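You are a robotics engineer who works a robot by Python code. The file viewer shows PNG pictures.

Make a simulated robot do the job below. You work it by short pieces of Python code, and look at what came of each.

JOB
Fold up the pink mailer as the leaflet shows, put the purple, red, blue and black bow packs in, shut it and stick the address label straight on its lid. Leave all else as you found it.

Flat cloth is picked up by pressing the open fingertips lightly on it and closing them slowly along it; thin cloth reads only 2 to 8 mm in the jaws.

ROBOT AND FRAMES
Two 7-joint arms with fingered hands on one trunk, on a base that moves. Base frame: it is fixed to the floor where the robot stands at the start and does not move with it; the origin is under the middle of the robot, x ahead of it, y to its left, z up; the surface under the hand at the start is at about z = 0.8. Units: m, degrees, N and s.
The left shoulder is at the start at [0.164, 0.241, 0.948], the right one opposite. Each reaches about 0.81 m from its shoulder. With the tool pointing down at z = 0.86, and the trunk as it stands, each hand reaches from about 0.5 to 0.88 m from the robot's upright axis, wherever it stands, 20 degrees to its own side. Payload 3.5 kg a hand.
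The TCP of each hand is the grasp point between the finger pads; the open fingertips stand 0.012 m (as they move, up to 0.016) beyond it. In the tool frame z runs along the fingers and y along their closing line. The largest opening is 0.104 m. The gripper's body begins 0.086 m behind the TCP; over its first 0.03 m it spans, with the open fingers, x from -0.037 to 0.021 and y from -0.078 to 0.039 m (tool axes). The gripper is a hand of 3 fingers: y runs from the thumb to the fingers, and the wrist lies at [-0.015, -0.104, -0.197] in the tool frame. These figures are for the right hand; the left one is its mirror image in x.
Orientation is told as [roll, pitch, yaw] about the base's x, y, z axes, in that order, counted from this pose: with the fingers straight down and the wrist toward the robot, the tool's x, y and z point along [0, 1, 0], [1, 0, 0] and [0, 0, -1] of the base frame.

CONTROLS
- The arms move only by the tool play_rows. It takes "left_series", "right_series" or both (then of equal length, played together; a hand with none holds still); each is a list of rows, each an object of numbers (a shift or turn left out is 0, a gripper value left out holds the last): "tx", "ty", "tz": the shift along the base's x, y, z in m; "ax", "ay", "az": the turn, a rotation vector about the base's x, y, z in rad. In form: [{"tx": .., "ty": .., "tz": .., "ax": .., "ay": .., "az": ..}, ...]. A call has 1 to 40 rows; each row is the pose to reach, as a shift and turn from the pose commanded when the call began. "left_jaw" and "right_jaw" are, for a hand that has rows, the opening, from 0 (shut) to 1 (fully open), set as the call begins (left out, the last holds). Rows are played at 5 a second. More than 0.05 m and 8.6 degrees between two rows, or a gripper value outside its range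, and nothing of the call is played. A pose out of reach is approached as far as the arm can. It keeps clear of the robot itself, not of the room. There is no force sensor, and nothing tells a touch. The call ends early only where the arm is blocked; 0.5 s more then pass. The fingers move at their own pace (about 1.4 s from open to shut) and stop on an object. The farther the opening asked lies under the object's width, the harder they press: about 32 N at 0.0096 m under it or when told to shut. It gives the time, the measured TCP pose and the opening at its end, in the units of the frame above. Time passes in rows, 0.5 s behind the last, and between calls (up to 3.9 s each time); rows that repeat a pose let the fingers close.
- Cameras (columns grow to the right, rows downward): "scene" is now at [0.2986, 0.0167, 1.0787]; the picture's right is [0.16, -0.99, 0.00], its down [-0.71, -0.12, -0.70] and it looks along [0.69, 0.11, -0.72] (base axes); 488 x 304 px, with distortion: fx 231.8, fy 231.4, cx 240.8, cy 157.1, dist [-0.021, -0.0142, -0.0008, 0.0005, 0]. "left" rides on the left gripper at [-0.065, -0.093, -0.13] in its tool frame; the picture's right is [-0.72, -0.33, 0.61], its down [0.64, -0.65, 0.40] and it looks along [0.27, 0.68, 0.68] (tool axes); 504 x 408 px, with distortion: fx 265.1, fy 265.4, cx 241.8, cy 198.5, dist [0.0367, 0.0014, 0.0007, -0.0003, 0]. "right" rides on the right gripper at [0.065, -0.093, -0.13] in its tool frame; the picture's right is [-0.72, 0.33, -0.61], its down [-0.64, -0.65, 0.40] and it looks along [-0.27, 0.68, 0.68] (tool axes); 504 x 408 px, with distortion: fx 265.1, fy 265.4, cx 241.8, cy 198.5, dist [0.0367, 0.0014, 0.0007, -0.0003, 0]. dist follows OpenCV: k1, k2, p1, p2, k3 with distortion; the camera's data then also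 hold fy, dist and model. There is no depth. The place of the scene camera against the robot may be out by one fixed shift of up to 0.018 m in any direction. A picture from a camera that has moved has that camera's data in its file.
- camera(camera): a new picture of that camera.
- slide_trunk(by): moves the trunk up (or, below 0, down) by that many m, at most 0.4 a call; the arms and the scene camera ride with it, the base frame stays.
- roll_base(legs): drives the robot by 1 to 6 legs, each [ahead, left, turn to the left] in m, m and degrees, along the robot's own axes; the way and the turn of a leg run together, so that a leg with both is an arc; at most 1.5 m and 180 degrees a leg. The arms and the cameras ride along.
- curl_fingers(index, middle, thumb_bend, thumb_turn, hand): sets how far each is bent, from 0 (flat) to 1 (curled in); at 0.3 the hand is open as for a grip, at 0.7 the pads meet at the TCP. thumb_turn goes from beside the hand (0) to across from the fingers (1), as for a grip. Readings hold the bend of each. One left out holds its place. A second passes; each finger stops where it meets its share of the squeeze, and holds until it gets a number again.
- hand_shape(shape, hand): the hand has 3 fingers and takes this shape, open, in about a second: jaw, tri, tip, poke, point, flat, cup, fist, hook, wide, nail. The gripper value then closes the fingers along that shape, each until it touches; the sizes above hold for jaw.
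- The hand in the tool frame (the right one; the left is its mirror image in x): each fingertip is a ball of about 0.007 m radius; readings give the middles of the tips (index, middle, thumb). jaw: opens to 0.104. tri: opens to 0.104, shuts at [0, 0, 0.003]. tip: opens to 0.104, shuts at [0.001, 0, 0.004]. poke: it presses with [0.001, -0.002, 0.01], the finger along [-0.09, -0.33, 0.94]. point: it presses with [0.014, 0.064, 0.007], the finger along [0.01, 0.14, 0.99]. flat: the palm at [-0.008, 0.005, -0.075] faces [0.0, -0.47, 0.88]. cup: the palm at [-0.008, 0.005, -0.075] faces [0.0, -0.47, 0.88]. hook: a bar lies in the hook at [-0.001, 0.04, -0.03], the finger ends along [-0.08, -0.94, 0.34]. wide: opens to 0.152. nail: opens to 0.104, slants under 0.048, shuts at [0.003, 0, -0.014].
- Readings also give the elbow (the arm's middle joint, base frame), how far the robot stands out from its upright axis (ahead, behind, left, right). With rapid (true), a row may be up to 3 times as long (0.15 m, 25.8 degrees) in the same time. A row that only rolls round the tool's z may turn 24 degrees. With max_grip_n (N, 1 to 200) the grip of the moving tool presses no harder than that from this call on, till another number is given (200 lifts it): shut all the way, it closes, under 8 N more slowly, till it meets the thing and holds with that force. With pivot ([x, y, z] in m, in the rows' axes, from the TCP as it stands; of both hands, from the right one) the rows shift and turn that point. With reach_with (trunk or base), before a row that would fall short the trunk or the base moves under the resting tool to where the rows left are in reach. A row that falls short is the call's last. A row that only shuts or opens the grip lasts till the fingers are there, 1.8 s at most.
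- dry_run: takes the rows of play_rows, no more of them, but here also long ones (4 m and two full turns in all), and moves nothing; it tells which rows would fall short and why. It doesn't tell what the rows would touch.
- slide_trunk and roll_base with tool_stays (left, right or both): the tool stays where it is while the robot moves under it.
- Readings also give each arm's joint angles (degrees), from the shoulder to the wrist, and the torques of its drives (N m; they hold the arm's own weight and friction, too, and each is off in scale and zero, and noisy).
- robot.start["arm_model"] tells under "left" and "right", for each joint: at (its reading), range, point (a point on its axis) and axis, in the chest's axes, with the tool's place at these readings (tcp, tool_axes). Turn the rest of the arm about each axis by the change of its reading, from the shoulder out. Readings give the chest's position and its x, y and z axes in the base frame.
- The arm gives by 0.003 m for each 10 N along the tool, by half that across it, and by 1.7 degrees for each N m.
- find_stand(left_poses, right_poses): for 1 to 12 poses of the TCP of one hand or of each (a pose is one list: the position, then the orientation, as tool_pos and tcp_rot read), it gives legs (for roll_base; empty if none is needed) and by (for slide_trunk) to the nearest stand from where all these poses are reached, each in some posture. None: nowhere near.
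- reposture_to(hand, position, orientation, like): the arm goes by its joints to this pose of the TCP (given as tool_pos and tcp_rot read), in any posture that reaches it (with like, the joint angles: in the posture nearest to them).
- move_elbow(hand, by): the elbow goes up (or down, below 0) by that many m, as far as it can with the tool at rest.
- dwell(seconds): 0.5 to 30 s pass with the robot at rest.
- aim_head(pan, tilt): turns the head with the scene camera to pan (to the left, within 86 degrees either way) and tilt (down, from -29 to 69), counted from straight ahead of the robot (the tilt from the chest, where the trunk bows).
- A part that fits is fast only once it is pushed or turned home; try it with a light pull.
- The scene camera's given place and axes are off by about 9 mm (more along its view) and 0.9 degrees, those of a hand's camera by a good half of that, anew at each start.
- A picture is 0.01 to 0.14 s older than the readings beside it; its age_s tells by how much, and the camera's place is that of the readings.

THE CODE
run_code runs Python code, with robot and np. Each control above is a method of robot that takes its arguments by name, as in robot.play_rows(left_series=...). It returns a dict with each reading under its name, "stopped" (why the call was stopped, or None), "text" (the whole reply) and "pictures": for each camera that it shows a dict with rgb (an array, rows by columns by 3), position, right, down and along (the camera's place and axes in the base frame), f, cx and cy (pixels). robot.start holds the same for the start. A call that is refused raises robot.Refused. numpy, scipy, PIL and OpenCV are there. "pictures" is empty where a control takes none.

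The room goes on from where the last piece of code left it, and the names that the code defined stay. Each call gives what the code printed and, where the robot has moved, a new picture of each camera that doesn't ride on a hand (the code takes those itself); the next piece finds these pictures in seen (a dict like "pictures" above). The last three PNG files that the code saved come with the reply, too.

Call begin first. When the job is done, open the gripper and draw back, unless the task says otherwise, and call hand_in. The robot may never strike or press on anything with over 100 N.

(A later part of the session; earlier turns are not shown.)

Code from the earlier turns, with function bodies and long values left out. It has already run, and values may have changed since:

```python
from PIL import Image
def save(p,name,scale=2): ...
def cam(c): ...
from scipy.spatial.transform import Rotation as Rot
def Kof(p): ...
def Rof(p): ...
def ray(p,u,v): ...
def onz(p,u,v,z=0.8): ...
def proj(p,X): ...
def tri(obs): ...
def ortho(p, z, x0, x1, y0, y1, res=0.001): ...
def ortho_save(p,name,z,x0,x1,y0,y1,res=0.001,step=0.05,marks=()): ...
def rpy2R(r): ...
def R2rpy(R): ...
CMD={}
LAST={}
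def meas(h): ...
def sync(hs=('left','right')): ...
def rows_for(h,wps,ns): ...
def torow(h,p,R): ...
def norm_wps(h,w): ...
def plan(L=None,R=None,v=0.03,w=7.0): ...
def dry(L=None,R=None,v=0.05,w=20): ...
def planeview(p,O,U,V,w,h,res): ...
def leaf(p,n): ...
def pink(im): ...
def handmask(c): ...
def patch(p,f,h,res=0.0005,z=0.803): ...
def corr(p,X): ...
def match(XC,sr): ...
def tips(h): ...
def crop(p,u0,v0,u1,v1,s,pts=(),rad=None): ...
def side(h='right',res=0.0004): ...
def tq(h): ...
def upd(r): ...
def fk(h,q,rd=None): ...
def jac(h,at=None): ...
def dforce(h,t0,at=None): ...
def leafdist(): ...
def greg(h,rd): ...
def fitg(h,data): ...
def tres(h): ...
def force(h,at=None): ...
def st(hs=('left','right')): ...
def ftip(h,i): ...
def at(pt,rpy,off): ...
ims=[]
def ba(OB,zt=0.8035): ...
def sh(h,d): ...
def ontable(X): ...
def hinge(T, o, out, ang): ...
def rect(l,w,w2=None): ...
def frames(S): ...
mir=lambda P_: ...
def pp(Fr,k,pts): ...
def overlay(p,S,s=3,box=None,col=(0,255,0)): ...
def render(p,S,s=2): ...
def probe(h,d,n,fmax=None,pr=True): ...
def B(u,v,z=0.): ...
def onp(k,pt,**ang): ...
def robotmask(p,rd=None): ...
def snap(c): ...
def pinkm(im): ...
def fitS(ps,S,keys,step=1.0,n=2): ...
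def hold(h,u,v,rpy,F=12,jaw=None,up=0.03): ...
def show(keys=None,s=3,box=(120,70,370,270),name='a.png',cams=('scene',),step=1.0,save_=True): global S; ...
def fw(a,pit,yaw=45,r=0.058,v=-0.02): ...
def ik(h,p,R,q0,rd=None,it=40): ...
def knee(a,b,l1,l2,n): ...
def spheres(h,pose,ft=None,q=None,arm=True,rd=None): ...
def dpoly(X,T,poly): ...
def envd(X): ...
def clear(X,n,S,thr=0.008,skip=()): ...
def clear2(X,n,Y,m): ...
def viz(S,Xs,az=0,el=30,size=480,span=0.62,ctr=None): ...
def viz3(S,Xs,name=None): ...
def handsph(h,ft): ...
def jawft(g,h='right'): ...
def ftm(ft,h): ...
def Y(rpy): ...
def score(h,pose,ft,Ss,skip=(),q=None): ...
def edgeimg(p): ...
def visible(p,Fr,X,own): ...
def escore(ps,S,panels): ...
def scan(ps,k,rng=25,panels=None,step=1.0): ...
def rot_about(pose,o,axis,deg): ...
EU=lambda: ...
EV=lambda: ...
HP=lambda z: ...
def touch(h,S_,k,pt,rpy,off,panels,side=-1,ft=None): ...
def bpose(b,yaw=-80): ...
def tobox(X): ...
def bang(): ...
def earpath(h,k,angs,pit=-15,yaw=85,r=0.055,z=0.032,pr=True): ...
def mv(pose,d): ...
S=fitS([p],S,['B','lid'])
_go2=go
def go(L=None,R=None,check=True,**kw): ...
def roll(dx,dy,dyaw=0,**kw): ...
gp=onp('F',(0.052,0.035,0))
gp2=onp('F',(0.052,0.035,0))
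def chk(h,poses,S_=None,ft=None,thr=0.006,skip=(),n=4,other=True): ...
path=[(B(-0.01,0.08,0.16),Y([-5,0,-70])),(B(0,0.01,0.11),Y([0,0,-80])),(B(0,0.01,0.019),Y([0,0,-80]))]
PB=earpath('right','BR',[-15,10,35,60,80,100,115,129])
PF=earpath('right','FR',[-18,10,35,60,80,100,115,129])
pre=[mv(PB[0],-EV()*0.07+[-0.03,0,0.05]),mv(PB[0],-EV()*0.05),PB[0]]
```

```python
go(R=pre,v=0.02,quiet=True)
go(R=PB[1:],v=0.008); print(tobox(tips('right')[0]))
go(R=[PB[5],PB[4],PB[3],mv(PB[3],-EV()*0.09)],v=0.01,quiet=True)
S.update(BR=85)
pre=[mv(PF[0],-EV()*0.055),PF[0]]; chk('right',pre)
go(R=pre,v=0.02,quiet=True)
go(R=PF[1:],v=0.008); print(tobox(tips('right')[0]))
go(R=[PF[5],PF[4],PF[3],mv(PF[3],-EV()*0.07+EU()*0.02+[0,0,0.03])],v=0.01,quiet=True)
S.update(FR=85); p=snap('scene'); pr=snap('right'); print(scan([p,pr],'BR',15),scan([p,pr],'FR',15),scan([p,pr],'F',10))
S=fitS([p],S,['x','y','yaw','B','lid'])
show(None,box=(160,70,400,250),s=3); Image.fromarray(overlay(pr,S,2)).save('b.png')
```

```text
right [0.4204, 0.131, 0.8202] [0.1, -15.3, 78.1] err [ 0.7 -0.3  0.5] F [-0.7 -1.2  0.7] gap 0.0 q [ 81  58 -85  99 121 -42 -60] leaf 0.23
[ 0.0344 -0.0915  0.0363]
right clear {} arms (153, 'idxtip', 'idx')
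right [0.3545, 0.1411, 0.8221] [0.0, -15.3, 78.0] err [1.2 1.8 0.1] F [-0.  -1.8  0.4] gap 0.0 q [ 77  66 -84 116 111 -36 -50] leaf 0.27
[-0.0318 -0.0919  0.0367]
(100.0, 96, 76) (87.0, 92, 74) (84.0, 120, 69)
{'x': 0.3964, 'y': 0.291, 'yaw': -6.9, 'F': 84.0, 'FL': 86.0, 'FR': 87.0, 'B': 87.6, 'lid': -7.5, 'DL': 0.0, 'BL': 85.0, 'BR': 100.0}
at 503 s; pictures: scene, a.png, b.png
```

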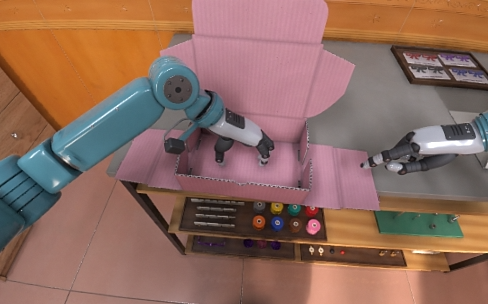

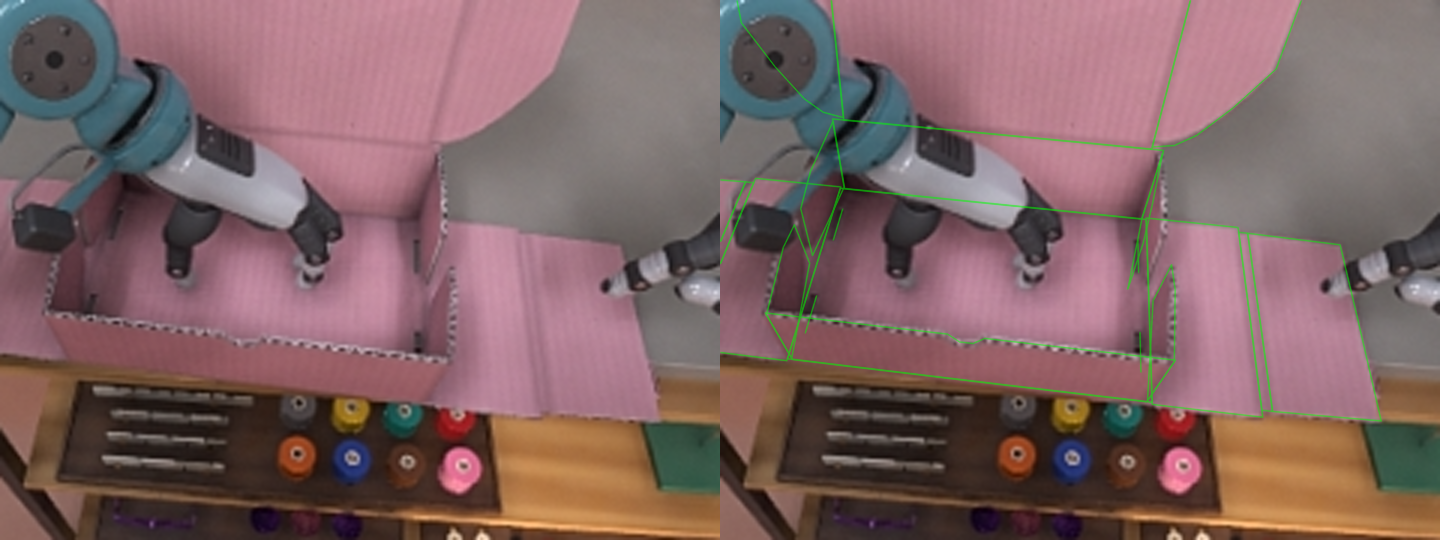

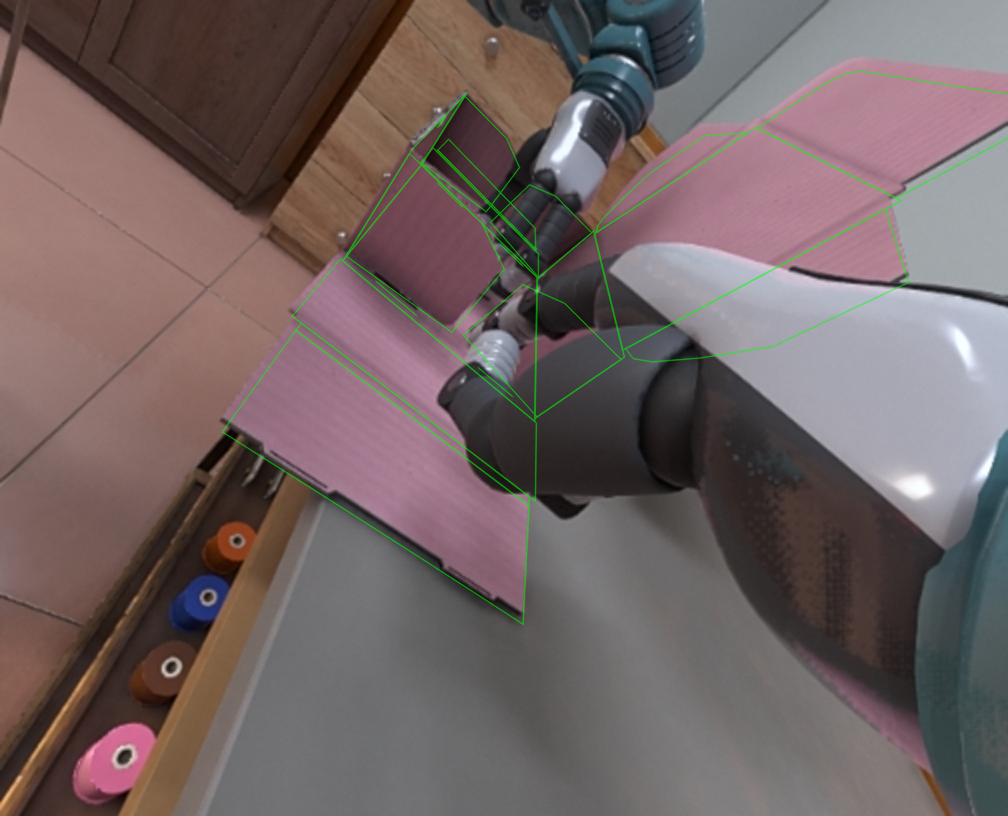

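```python
S.update(BR=87)
go(R=sh('right',[-0.02,-0.02,0.02]),quiet=True)
upd(robot.hand_shape(shape='flat',hand='right')); MR=ftip('right',1); print(LAST['right_fingertips'])
def sidepath(h,items,yaw,pr=True):
    k='R' if h=='right' else 'L'; sg=1 if h=='right' else -1; off=ftip(h,1); out=[];q=None
    for a,u,pit,yw in items:
        S_=dict(S,**{k:a}); pose,c=touch(h,S_,k,(0.058,u*sg),Y([0,pit,yw*sg]),off,[k])
        X,n,q,err=spheres(h,pose,q=q)
        if pr: print(k,a,c,clear(X,n,S_,0.006),round(err,4),q.round())
        out.append(pose)
    return out
PS=sidepath('right',[(-10,-0.064,-45,40),(10,-0.064,-45,40),(25,-0.06,-38,45),(45,-0.04,-28,55),(65,-0.02,-20,65),(80,-0.01,-15,70),(90,-0.01,-15,70)],40)
pre=[mv(PS[0],[-0.06,-0.05,0.07]),mv(PS[0],[-0.05,-0.04,0]),PS[0]]
chk('right',pre); print(dry(R=pre+PS[1:]))
```

```text
[[0.0117, 0.0942, -0.0213], [-0.0109, 0.0969, -0.0107], [0.0419, 0.0564, -0.0474]]
R -10 ('midtip', 'R', 15) {'midtip/R': 0, 'idxtip/R': 4, 'midtip/R1': 2, 'midtip/R2': 4} 0.0001 [  69.   57. -147.  115.   94.   77.  -42.]
R 10 ('idxtip', 'R', 15) {'midtip/R': 5, 'idxtip/R': 0, 'midtip/R1': 6} 0.0001 [  72.   63. -147.  119.   92.   73.  -43.]
R 25 ('idxtip', 'R', 19) {'idxtip/R': 0} 0.0004 [  82.   75. -147.  126.   89.   52.  -42.]
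R 45 ('idxtip', 'R', 19) {'idxtip/R': 0, 'idxtip/R1': 1, 'idxtip/R2': 1, 'idx/R2': 2} 0.0002 [  97.   90. -139.  131.   77.   14.  -25.]
R 65 ('idxtip', 'R', 16) {'idxtip/R': 0, 'idxtip/R1': 3, 'idxtip/R2': 4} 0.0001 [  95.   89. -118.  129.  123.  -12.  -64.]
R 80 ('idxtip', 'R', 13) {'midtip/R': 4, 'idxtip/R': 0, 'idxtip/R1': 2, 'idxtip/R2': 5} 0.0 [  99.   84. -113.  127.  110.  -22.  -46.]
R 90 ('idxtip', 'R', 11) {'midtip/FR': 2, 'idxtip/FR': 1, 'midtip/R': 3, 'idxtip/R': 0, 'idxtip/R1': 1} 0.0 [  99.   83. -113.  128.  105.  -22.  -40.]
right clear {} arms (145, 'idxtip', 'idxtip')
every row is in reach
at 505 s; pictures: scene
```

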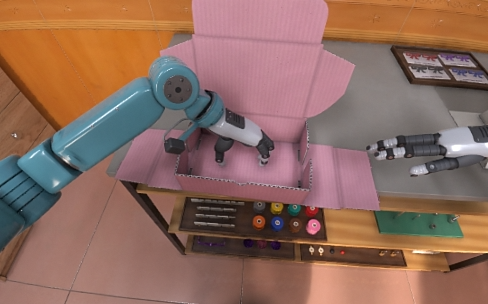

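```python
go(R=pre,v=0.02); print(tobox(tips('right')))
for pose in PS[1:]:
    go(R=pose,v=0.008,w=3,quiet=True); print(np.round(force('right'),1),np.round(force('left'),1),np.round(tobox(tips('right')[0]),4))
S.update(R=88); show(None,box=(160,40,400,250),s=3); Image.fromarray(overlay(snap('right'),S,2)).save('b.png')
```

```text
right [0.2549, 0.0994, 0.7012] [0.0, -45.2, 33.1] err [0.6 2.5 0.4] F [-0.7 -1.2  1.7] gap 0.0001 q [ -31   13    8  114  118  -35 -110] leaf 0.37
[[-0.0861 -0.1652 -0.0141]
 [-0.0633 -0.1778 -0.0123]
 [-0.1381 -0.1706 -0.0267]]
[ 0.1 -0.4 -1.8] [-0.4  0.2 11.9] [-0.0858 -0.1716  0.0038]
[-1.2 -1.1 -0.6] [-0.2  0.1 12.3] [-0.0808 -0.1756  0.0145]
[-1.8 -2.  -0. ] [ 0.1  0.3 12.2] [-0.0623 -0.1722  0.0345]
[-2.8 -5.   3. ] [-0.3  0.5 12.2] [-0.0433 -0.1601  0.053 ]
[-3.4 -5.7  3.5] [-0.1  0.3 11.7] [-0.0328 -0.1428  0.0624]
[-2.2 -6.   2.5] [ 0.1  1.4 11.8] [-0.0325 -0.1328  0.0671]
{'x': 0.3964, 'y': 0.291, 'yaw': -6.9, 'F': 84.0, 'FL': 86.0, 'FR': 87.0, 'B': 87.6, 'lid': -7.5, 'DL': 0.0, 'BL': 85.0, 'BR': 87, 'R': 88}
at 519 s; pictures: scene, a.png, b.png
```

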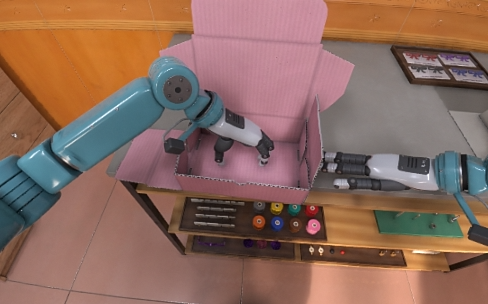

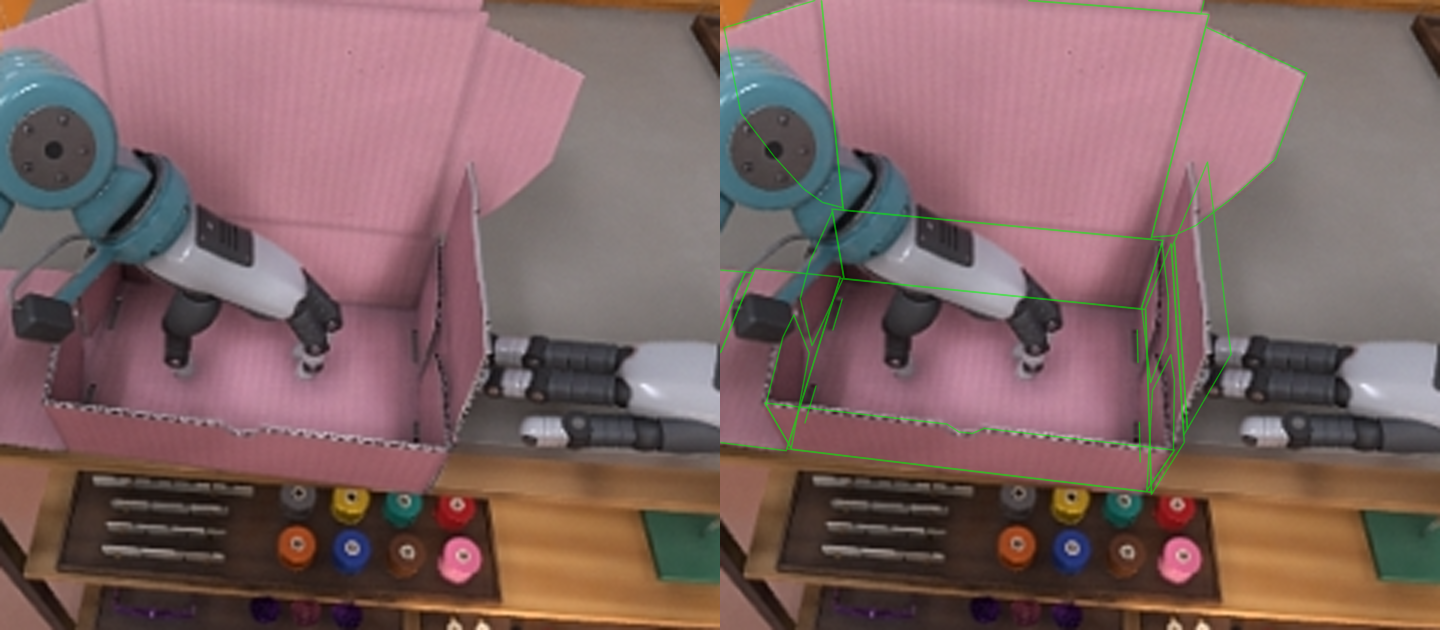

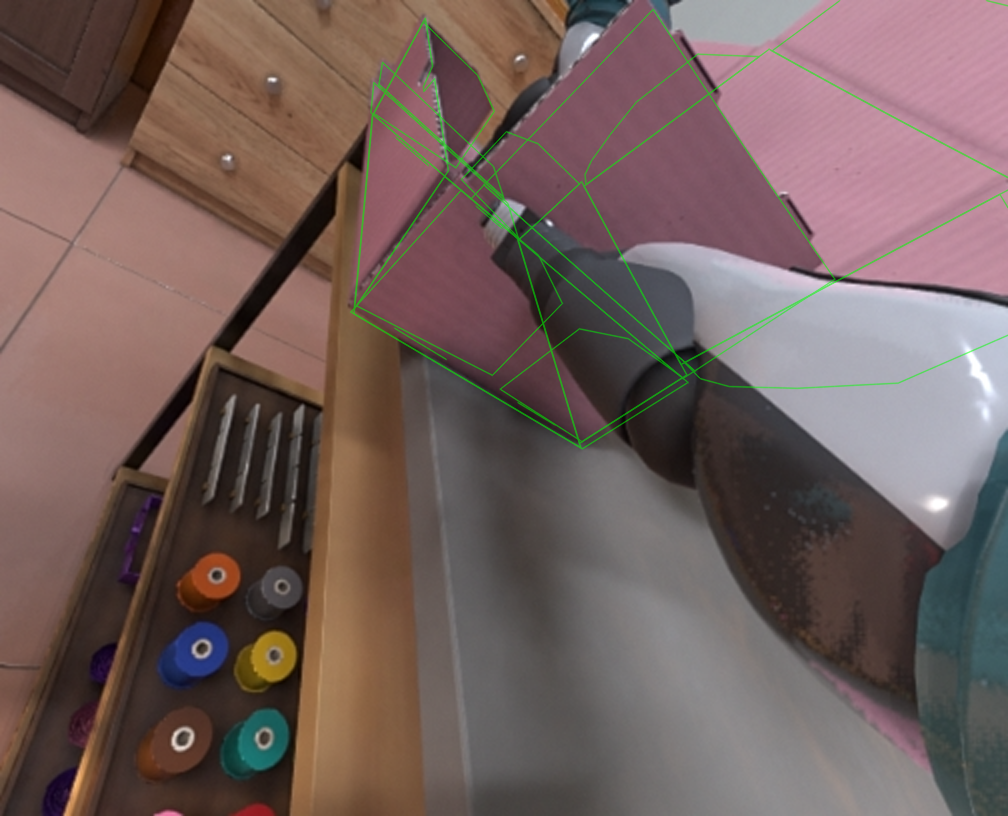

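```python
go(R=[PS[5],PS[4],PS[3],mv(PS[3],-EV()*0.07+[-0.02,0,0.0])],v=0.01,quiet=True)
S.update(R=55,R1=0,R2=0)
go(L=sh('left',[0,0,0.025]),quiet=True,v=0.01)
go(L=[(B(0,0.045,0.035),Y([0,0,-80])),(B(0,0.045,0.017),Y([0,0,-80]))],lj=0.45,quiet=True); probe('left',[0,0,-0.002],9,13,pr=False)
upd(robot.hand_shape(shape='jaw',hand='right'))
show(['x','y','yaw','R'],box=(160,40,400,250),s=3)
def rollpose(h,phi,zT=None,pit=None,g=None,r=0.04,R_=90,u=0.0,pre=0.0):
    k='R' if h=='right' else 'L'; sg=1 if h=='right' else -1
    S_=dict(S,**{k:R_,k+'1':min(phi*0.6,90),k+'2':phi-min(phi*0.6,90)}); Fr=frames(S_)
    Fp=pp(Fr,k+'2',[(r,u*sg,-0.0087)])[0]; inw=EV()*sg
    if zT is not None:
        Tp=pp(Fr,k,[(zT,u*sg,-0.0095+pre)])[0]; d=Fp-Tp; pit=-np.degrees(np.arctan2(d[2],d@inw)); g=max((np.linalg.norm(d)-0.015)/0.104,0)
    ft=jawft(g,h); pose=at(Fp,Y([0,pit,90*sg]),(ft[0]+ft[1])/2)
    return pose,g,S_,pit
RP=[rollpose('right',0,pit=-35,g=0.5,R_=48,r=0.035),rollpose('right',12,pit=-35,g=0.5,R_=70,r=0.035),rollpose('right',28,pit=-35,g=0.5,r=0.037),rollpose('right',50,pit=-35,g=0.5),rollpose('right',70,pit=-35,g=0.5),
    rollpose('right',90,zT=0.052),rollpose('right',110,zT=0.052),rollpose('right',130,zT=0.047),rollpose('right',150,zT=0.04),rollpose('right',165,zT=0.036),rollpose('right',180,zT=0.033)]
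XL,nL,_,_=spheres('left',meas('left'));q=None
for pose,g,S_,pit in RP:
    X,n,q,err=spheres('right',pose,jawft(g),q); print(round(g,2),round(pit),clear(X,n,S_,0.005),clear2(X,n,XL,nL),clear(XL,nL,S_,0.01,('base','table')),round(err,4))
print(dry(R=[mv(RP[0][0],-EV()*0.03)]+[x[0] for x in RP]))
X,n,q,err=spheres('right',RP[6][0],jawft(RP[6][1])); Image.fromarray(np.hstack([viz(x[2],[XL,spheres('right',x[0],jawft(x[1]),arm=False)[0]],S['yaw'],0,400,0.4) for x in (RP[2],RP[5],RP[7],RP[10])])).save('b.png')
```

```text
l [0.4018 0.3357 0.805 ] [-0.  -0.5 10.2] F [-1.9  1.7 18.6] idx [0.3974 0.3055 0.8115] th [0.3994 0.3674 0.8126]
{'x': 0.3963, 'y': 0.2921, 'yaw': -6.8, 'F': 84.0, 'FL': 86.0, 'FR': 87.0, 'B': 87.6, 'lid': -7.5, 'DL': 0.0, 'BL': 85.0, 'BR': 87.0, 'R': 55.7, 'R1': 0.0, 'R2': 0.0}
0.5 -35 {'midtip/R2': -9, 'idxtip/R2': -8, 'mid/R2': -6, 'idx/R2': 1} (189, 'midtip', 'idx') {} 0.0
0.5 -35 {'midtip/R2': 0, 'idxtip/R2': -1, 'idx/R2': -1} (155, 'idxtip', 'idx') {} 0.0001
0.5 -35 {'midtip/R2': 0, 'idxtip/R2': 0} (107, 'midtip', 'mid') {} 0.0001
0.5 -35 {'midtip/R2': 0, 'idxtip/R2': 0} (90, 'midtip', 'mid') {} 0.0
0.5 -35 {'midtip/R2': 0, 'idxtip/R2': 0} (77, 'idxtip', 'idx') {} 0.0004
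0.48 -31 {'thtip/FR': 2, 'thtip/BR': 4, 'thtip/R': 0, 'midtip/R2': 0, 'idxtip/R2': 0} (67, 'idxtip', 'idx') {} 0.0
0.43 -18 {'thtip/FR': 2, 'thtip/BR': 3, 'thtip/R': 0, 'midtip/R2': 0, 'idxtip/R2': 0} (61, 'idxtip', 'idx') {} 0.0004
0.37 -9 {'thtip/FR': 1, 'thtip/BR': 3, 'thtip/R': -1, 'midtip/R2': 0, 'idxtip/R2': 0} (55, 'idx', 'idx') {} 0.0001
0.28 -3 {'thtip/FR': 1, 'thtip/BR': 3, 'thtip/R': -1, 'midtip/R2': 0, 'idxtip/R2': 0} (55, 'idx', 'idx') {} 0.0
0.19 0 {'thtip/FR': 0, 'thtip/BR': 2, 'thtip/R': -1, 'midtip/R2': 0, 'idxtip/R2': 0} (59, 'idx', 'idx') {} 0.0003
0.1 1 {'thtip/FR': 0, 'thtip/BR': 2, 'thtip/R': -1, 'midtip/R2': 0, 'idxtip/R2': 0} (67, 'idx', 'idx') {} 0.0001
every row is in reach
at 529 s; pictures: scene, a.png, b.png
```

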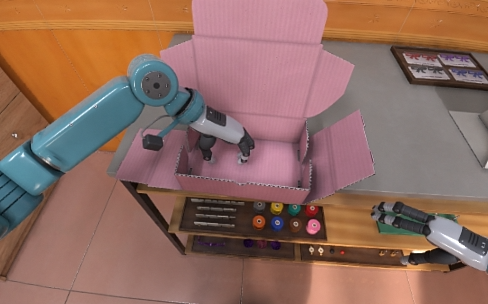

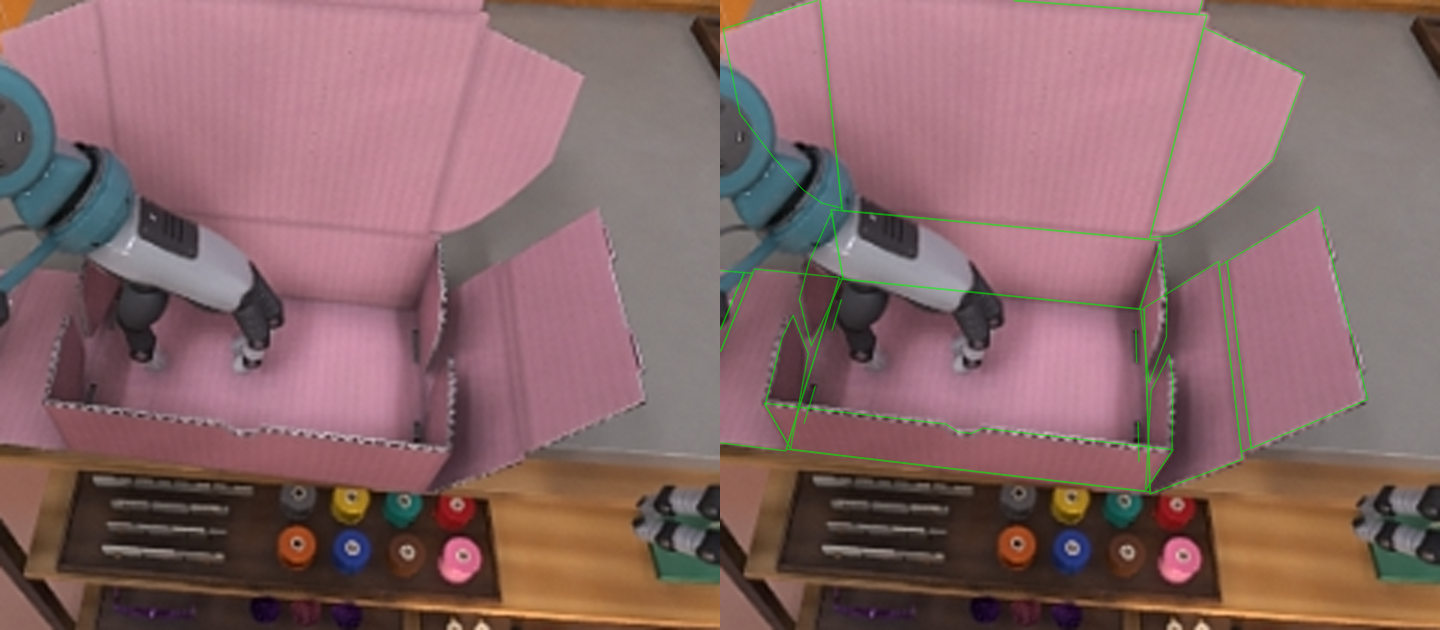

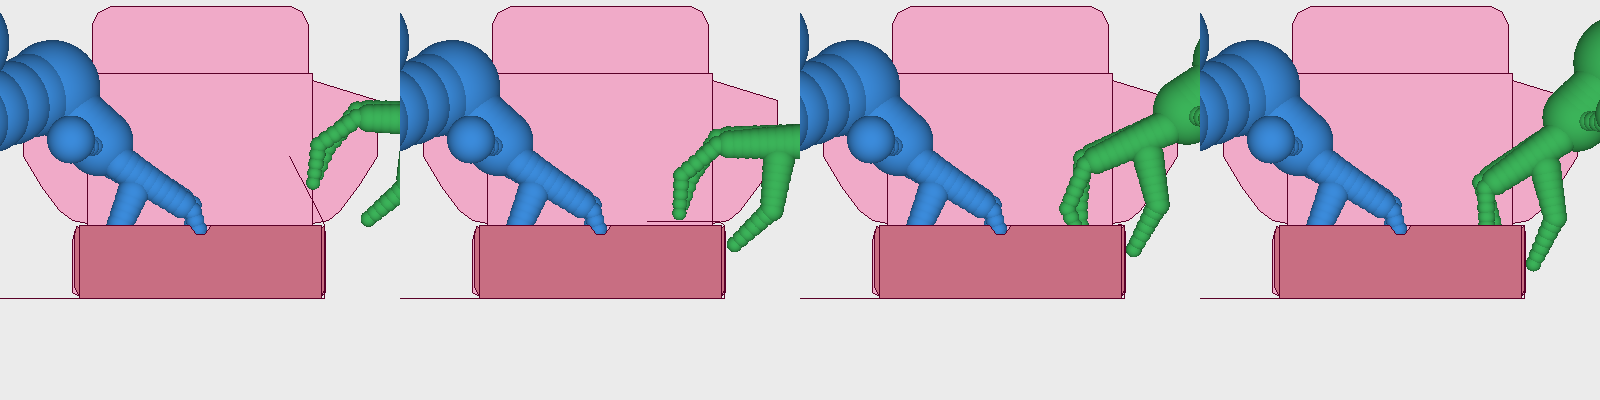

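```python
pre=[sh('right',[0,0,0.08]),mv(RP[0][0],-EV()*0.05+[0,0,0.02]),mv(RP[0][0],-EV()*0.02)]
o=chk('right',pre)
assert not o
go(R=pre,rj=0.5,v=0.02)
def rep(h): print('F',np.round(force(h),1),'hold',np.round(force('left' if h=='right' else 'right'),1),'idx',np.round(tobox(tips(h)[0]),4),'th',np.round(tobox(tips(h)[2]),4))
ims=[]
for pose,g,S_,pit in RP[1:6]:
    go(R=pose,rj=float(g),v=0.007,w=3,quiet=True); rep('right'); ims.append(overlay(snap('scene'),S_,3,(230,70,370,220)))
Image.fromarray(np.hstack(ims[1:])).save('a.png'); Image.fromarray(overlay(snap('right'),S_,2)).save('b.png'); save(snap('left'),'c.png',2)
```

```text
right clear {'midtip/R2': 1, 'idxtip/R2': 3} arms (188, 'midtip', 'idx')
Traceback (most recent call last):
  File "code69", line 4, in <module>
    assert not o
           ^^^^^
AssertionError
at 529 s; pictures: none, as the robot has not moved
```

```python
go(R=pre,rj=0.5,v=0.02)
def rep(h): print('F',np.round(force(h),1),'hold',np.round(force('left' if h=='right' else 'right'),1),'idx',np.round(tobox(tips(h)[0]),4),'th',np.round(tobox(tips(h)[2]),4))
ims=[]
for pose,g,S_,pit in RP[1:6]:
    go(R=pose,rj=float(g),v=0.007,w=3,quiet=True); rep('right'); ims.append(overlay(snap('scene'),S_,3,(230,70,370,220)))
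Image.fromarray(np.hstack(ims[1:])).save('a.png'); Image.fromarray(overlay(snap('right'),S_,2)).save('b.png'); save(snap('left'),'c.png',2)
```

```text
right [0.3643, 0.038, 0.8666] [0.2, -34.9, 83.0] err [0.9 0.7 1. ] F [-0.5 -2.4  0.6] gap 0.052 q [ 28  60 -17  95 131 -72 -80] leaf 0.15
F [-0.3 -2.2 -0.1] hold [-2.4  2.6 17.8] idx [-0.0108 -0.1624  0.1075] th [-0.0045 -0.2182  0.0704]
F [-0.9 -4.9  0.6] hold [-1.6  3.  18.1] idx [-0.0085 -0.1142  0.1151] th [-0.0032 -0.1676  0.0785]
F [-1.2 -4.4  1.7] hold [-1.5  2.9 17.5] idx [-0.0074 -0.0946  0.1119] th [-0.0006 -0.1506  0.074 ]
F [ 0.4 -1.9  2.1] hold [-2.9  2.4 17.4] idx [-0.0074 -0.0835  0.1001] th [-0.002  -0.1391  0.0622]
F [-0.3 -2.1  2.8] hold [-2.1  2.9 17.7] idx [-0.0086 -0.0794  0.0853] th [-0.0023 -0.1353  0.0527]
at 540 s; pictures: scene, a.png, b.png, c.png
```

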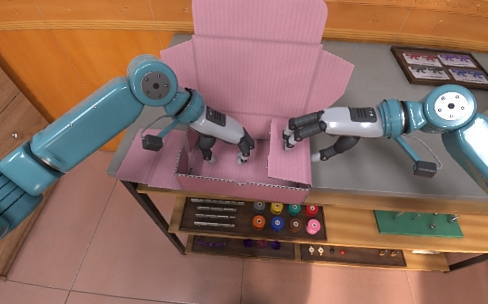

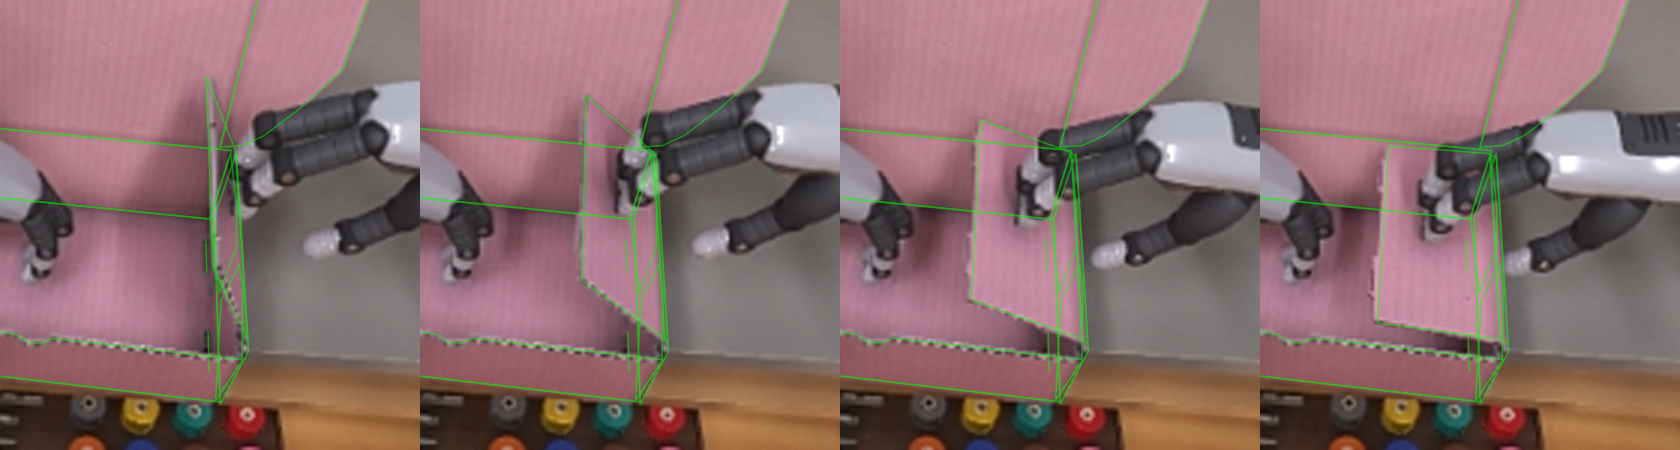

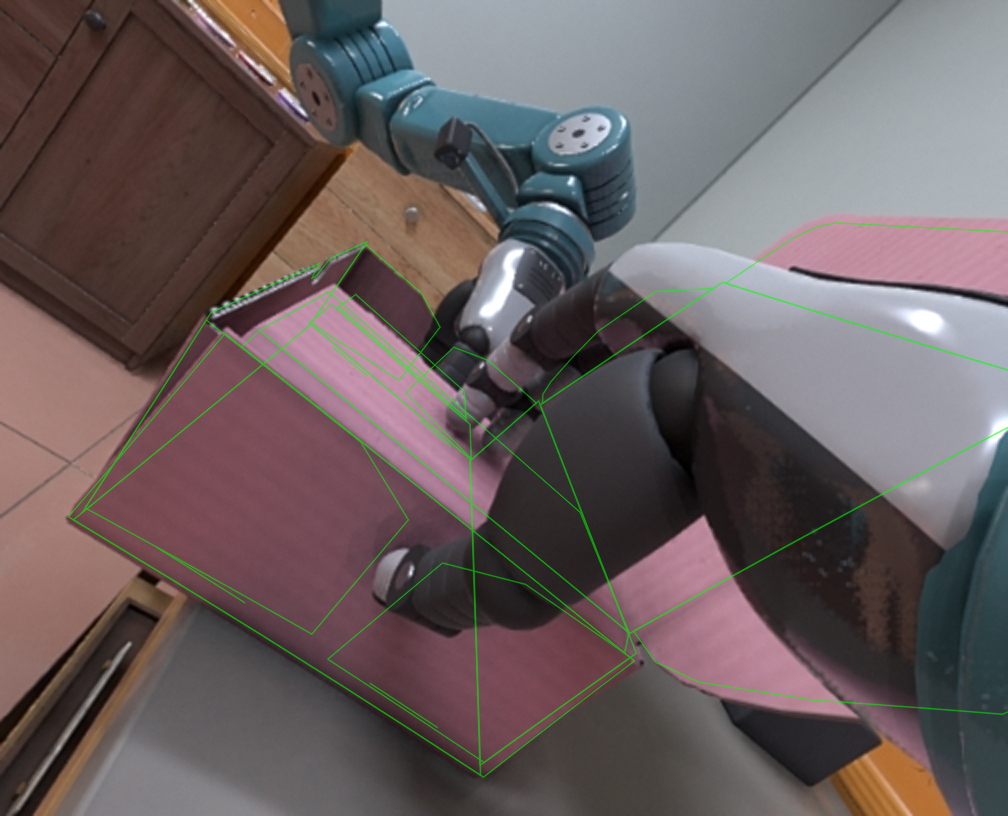

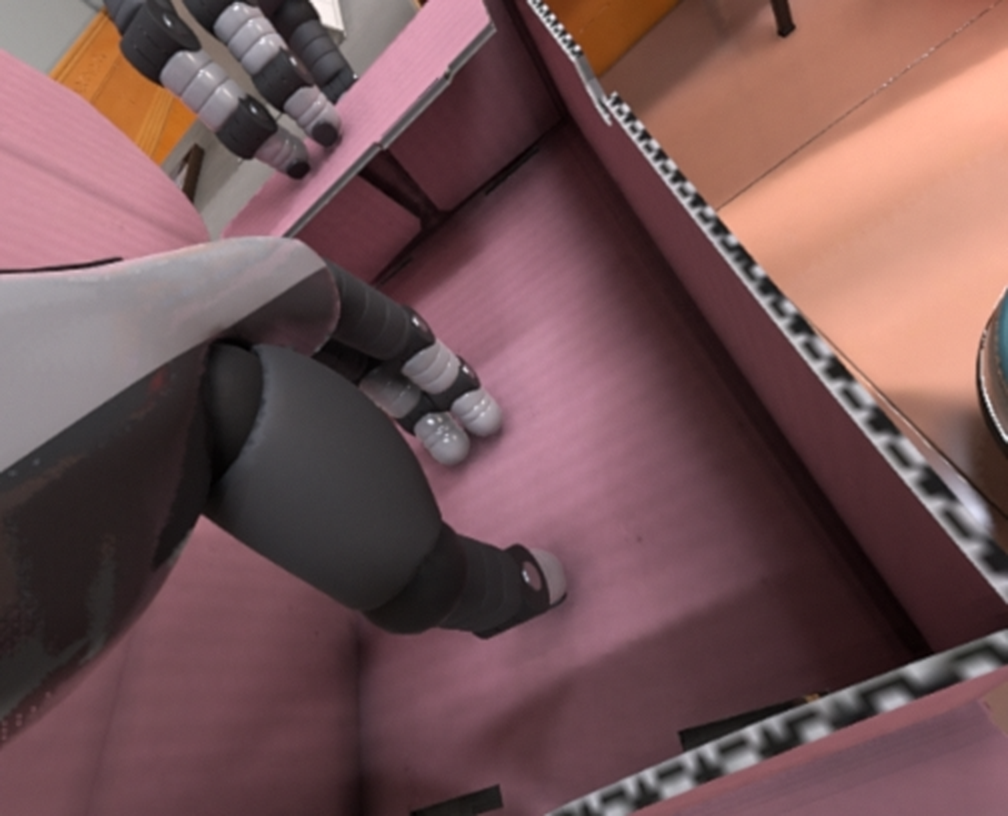

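```python
ims=[]
for pose,g,S_,pit in RP[6:10]:
    go(R=pose,rj=float(g),v=0.005,w=3,quiet=True); rep('right'); ims.append(overlay(snap('left'),None,2,(100,0,310,200)))
Image.fromarray(np.hstack(ims)).save('a.png'); show(None,box=(160,40,400,250),s=3,name='b.png')
```

```text
F [-0.3 -0.9  2.9] hold [-1.5  2.7 17. ] idx [-0.0082 -0.0801  0.0715] th [-0.0019 -0.1323  0.057 ]
F [-0.4 -1.6  5.6] hold [-1.5  1.9 17.4] idx [-0.0075 -0.084   0.0572] th [-0.0019 -0.1307  0.0518]
F [-0.9 -0.9  5.8] hold [-0.3  1.5 16.6] idx [-0.0068 -0.0905  0.0452] th [-0.0007 -0.1316  0.0434]
F [-0.1 -2.9  7.6] hold [-1.7  1.5 17.2] idx [-0.0074 -0.0997  0.0402] th [-0.0014 -0.1312  0.0415]
{'x': 0.3963, 'y': 0.2921, 'yaw': -6.8, 'F': 84.0, 'FL': 86.0, 'FR': 87.0, 'B': 87.6, 'lid': -7.5, 'DL': 0.0, 'BL': 85.0, 'BR': 87.0, 'R': 55.7, 'R1': 0.0, 'R2': 0.0}
at 545 s; pictures: scene, a.png, b.png
```

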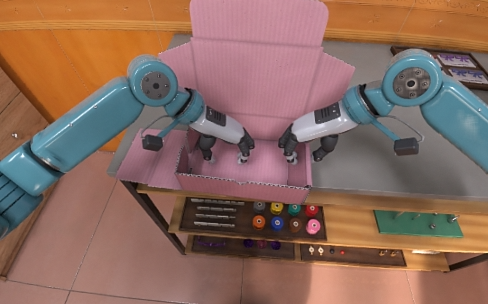

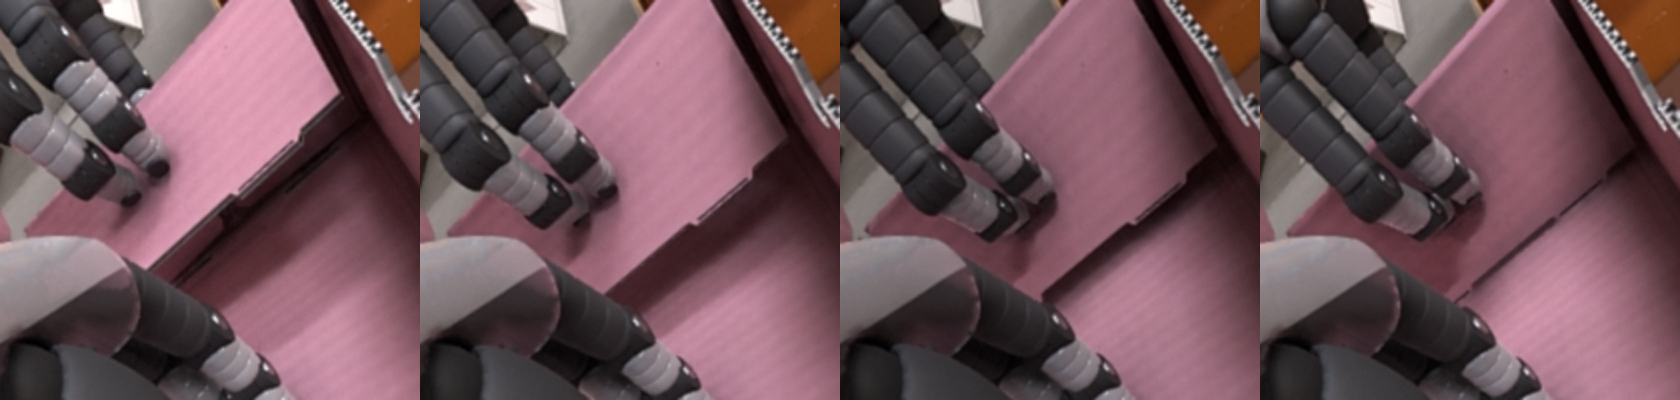

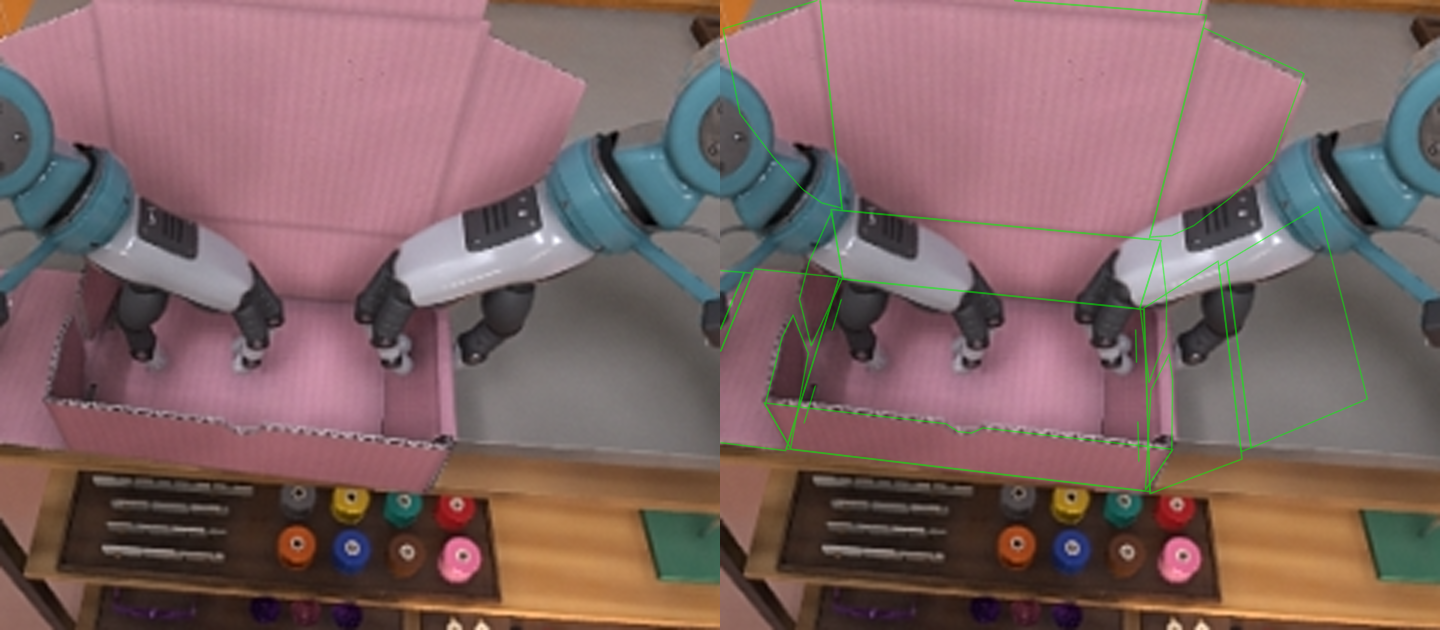

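```python
ims=[]
pose,g,S_,pit=RP[10]
go(R=mv(pose,-EV()*0.001),rj=0.1,v=0.004,w=3,quiet=True,max_grip_n=15); rep('right'); print(LAST['right_finger_gap']); ims.append(overlay(snap('left'),None,3,(120,20,310,200)))
go(R=(None,None),rj=0.0,quiet=True,hold=3); rep('right'); print(LAST['right_finger_gap']); ims.append(overlay(snap('left'),None,3,(120,20,310,200)))
Image.fromarray(np.hstack(ims)).save('a.png')
S.update(R=90,R1=90,R2=90)
show(None,box=(160,40,400,250),s=3,name='b.png')
```

```text
F [ 1.9  5.1 10.8] hold [-1.   0.8 17.3] idx [-0.0072 -0.1027  0.0393] th [-0.0027 -0.1313  0.0418]
0.0225
F [ 2.6  6.4 10.3] hold [-0.8  0.8 16.6] idx [-0.0069 -0.1027  0.0393] th [-0.0025 -0.1313  0.0417]
0.0229
{'x': 0.3963, 'y': 0.2921, 'yaw': -6.8, 'F': 84.0, 'FL': 86.0, 'FR': 87.0, 'B': 87.6, 'lid': -7.5, 'DL': 0.0, 'BL': 85.0, 'BR': 87.0, 'R': 90, 'R1': 90, 'R2': 90}
at 547 s; pictures: scene, a.png, b.png
```

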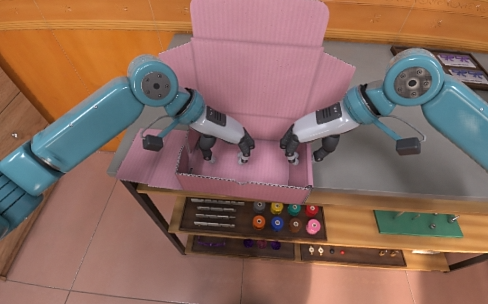

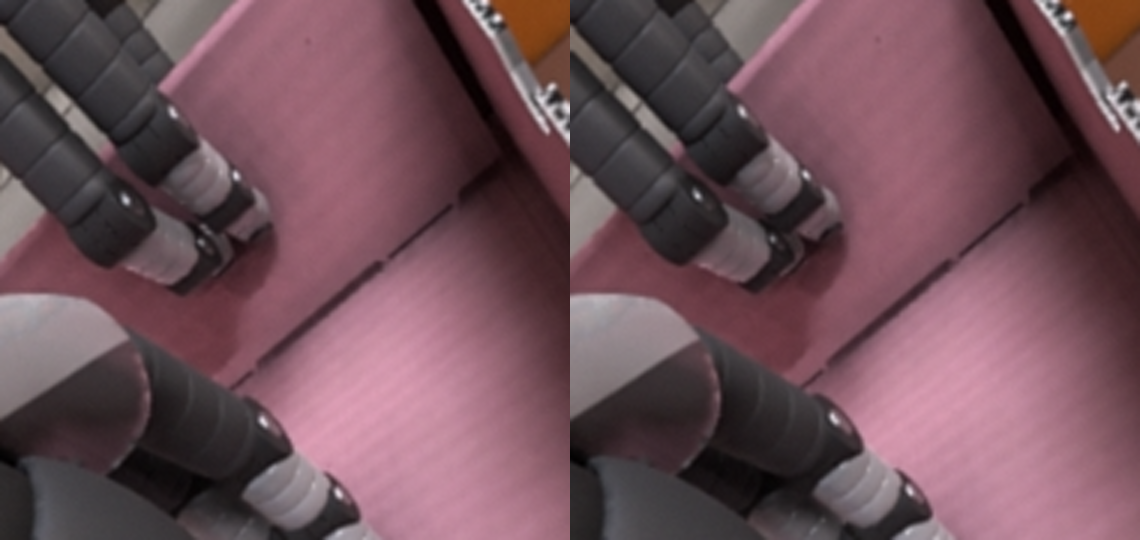

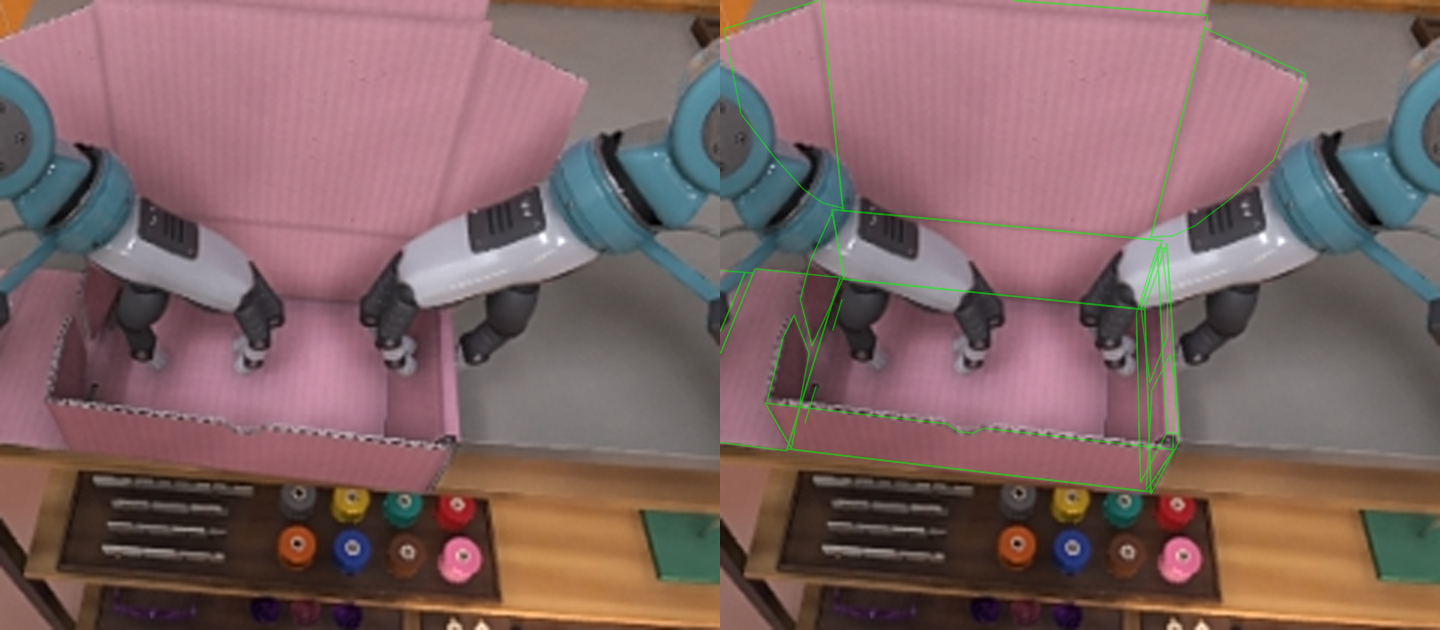

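```python
ims=[]
for k in range(3):
    go(R=sh('right',[0,0,0.003]),quiet=True,hold=2,**({'rj':0.0,'max_grip_n':30} if k==1 else {})); rep('right'); print(LAST['right_finger_gap'],np.round((meas('right')[0]-CMD['right'][0])*1000,1)); ims.append(overlay(snap('left'),None,3,(120,20,310,200)))
Image.fromarray(np.hstack(ims)).save('a.png')
```

```text
F [1.9 6.4 6.6] hold [-0.6  0.4 17.1] idx [-0.0079 -0.1017  0.0396] th [-0.0024 -0.1314  0.042 ]
0.0229 [0.5 3.3 3.3]
F [-0.1  7.   2. ] hold [-0.6 -0.4 16.7] idx [-0.0058 -0.1032  0.0408] th [-0.0022 -0.1306  0.0436]
0.019 [-0.4  3.4  1.9]
F [ 0.2  5.5 -1.6] hold [-1.4  0.1 16.5] idx [-0.0059 -0.1056  0.0404] th [-0.0025 -0.1306  0.0432]
0.0172 [-0.4  2.2 -1.4]
at 550 s; pictures: scene, a.png
```

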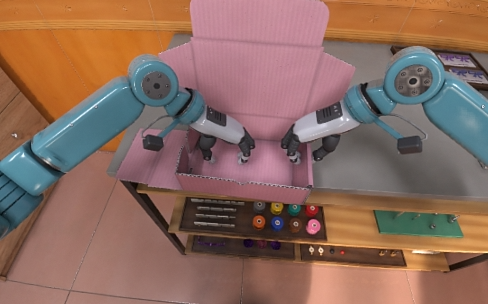

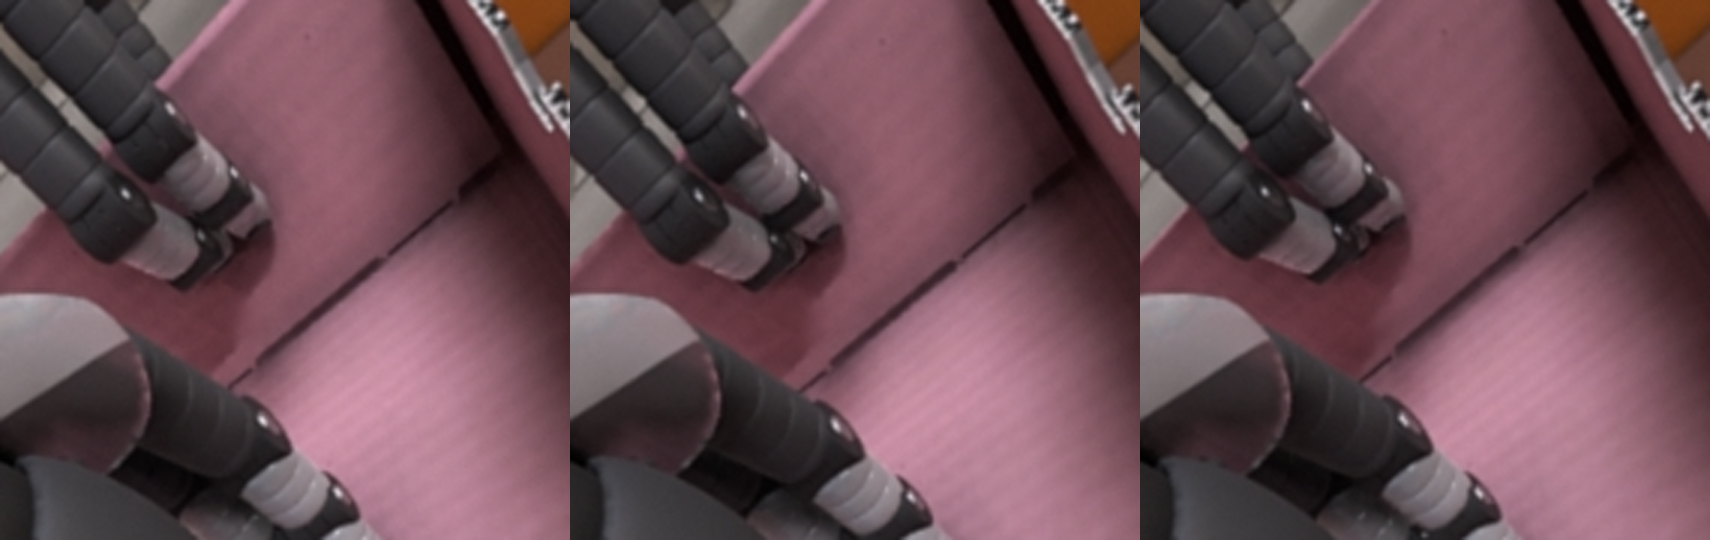

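```python
ims=[]
go(R=sh('right',EV()*0.002),rj=0.22,quiet=True,hold=2); rep('right'); ims.append(overlay(snap('left'),None,3,(120,20,310,200)))
go(R=sh('right',[0,0,-0.024]),v=0.005,quiet=True); rep('right'); ims.append(overlay(snap('left'),None,3,(120,20,310,200)))
go(R=sh('right',-EV()*0.002),rj=0.0,quiet=True,hold=6,max_grip_n=32); rep('right'); print(LAST['right_finger_gap']); ims.append(overlay(snap('left'),None,3,(120,20,310,200)))
Image.fromarray(np.hstack(ims)).save('a.png')
```

```text
F [ 0.2 -0.2 -0.6] hold [-0.2  0.3 15.9] idx [-0.005  -0.1055  0.0402] th [-0.0014 -0.1324  0.0438]
F [-0.6 -0.4  1.3] hold [-1.8  1.4 17.3] idx [-0.0055 -0.1047  0.0184] th [-0.0023 -0.1328  0.0206]
F [-1.6 -2.4 -1.4] hold [-1.3  1.7 17.5] idx [-0.0065 -0.1135  0.0165] th [-0.0025 -0.1317  0.0183]
0.0115
at 556 s; pictures: scene, a.png
```

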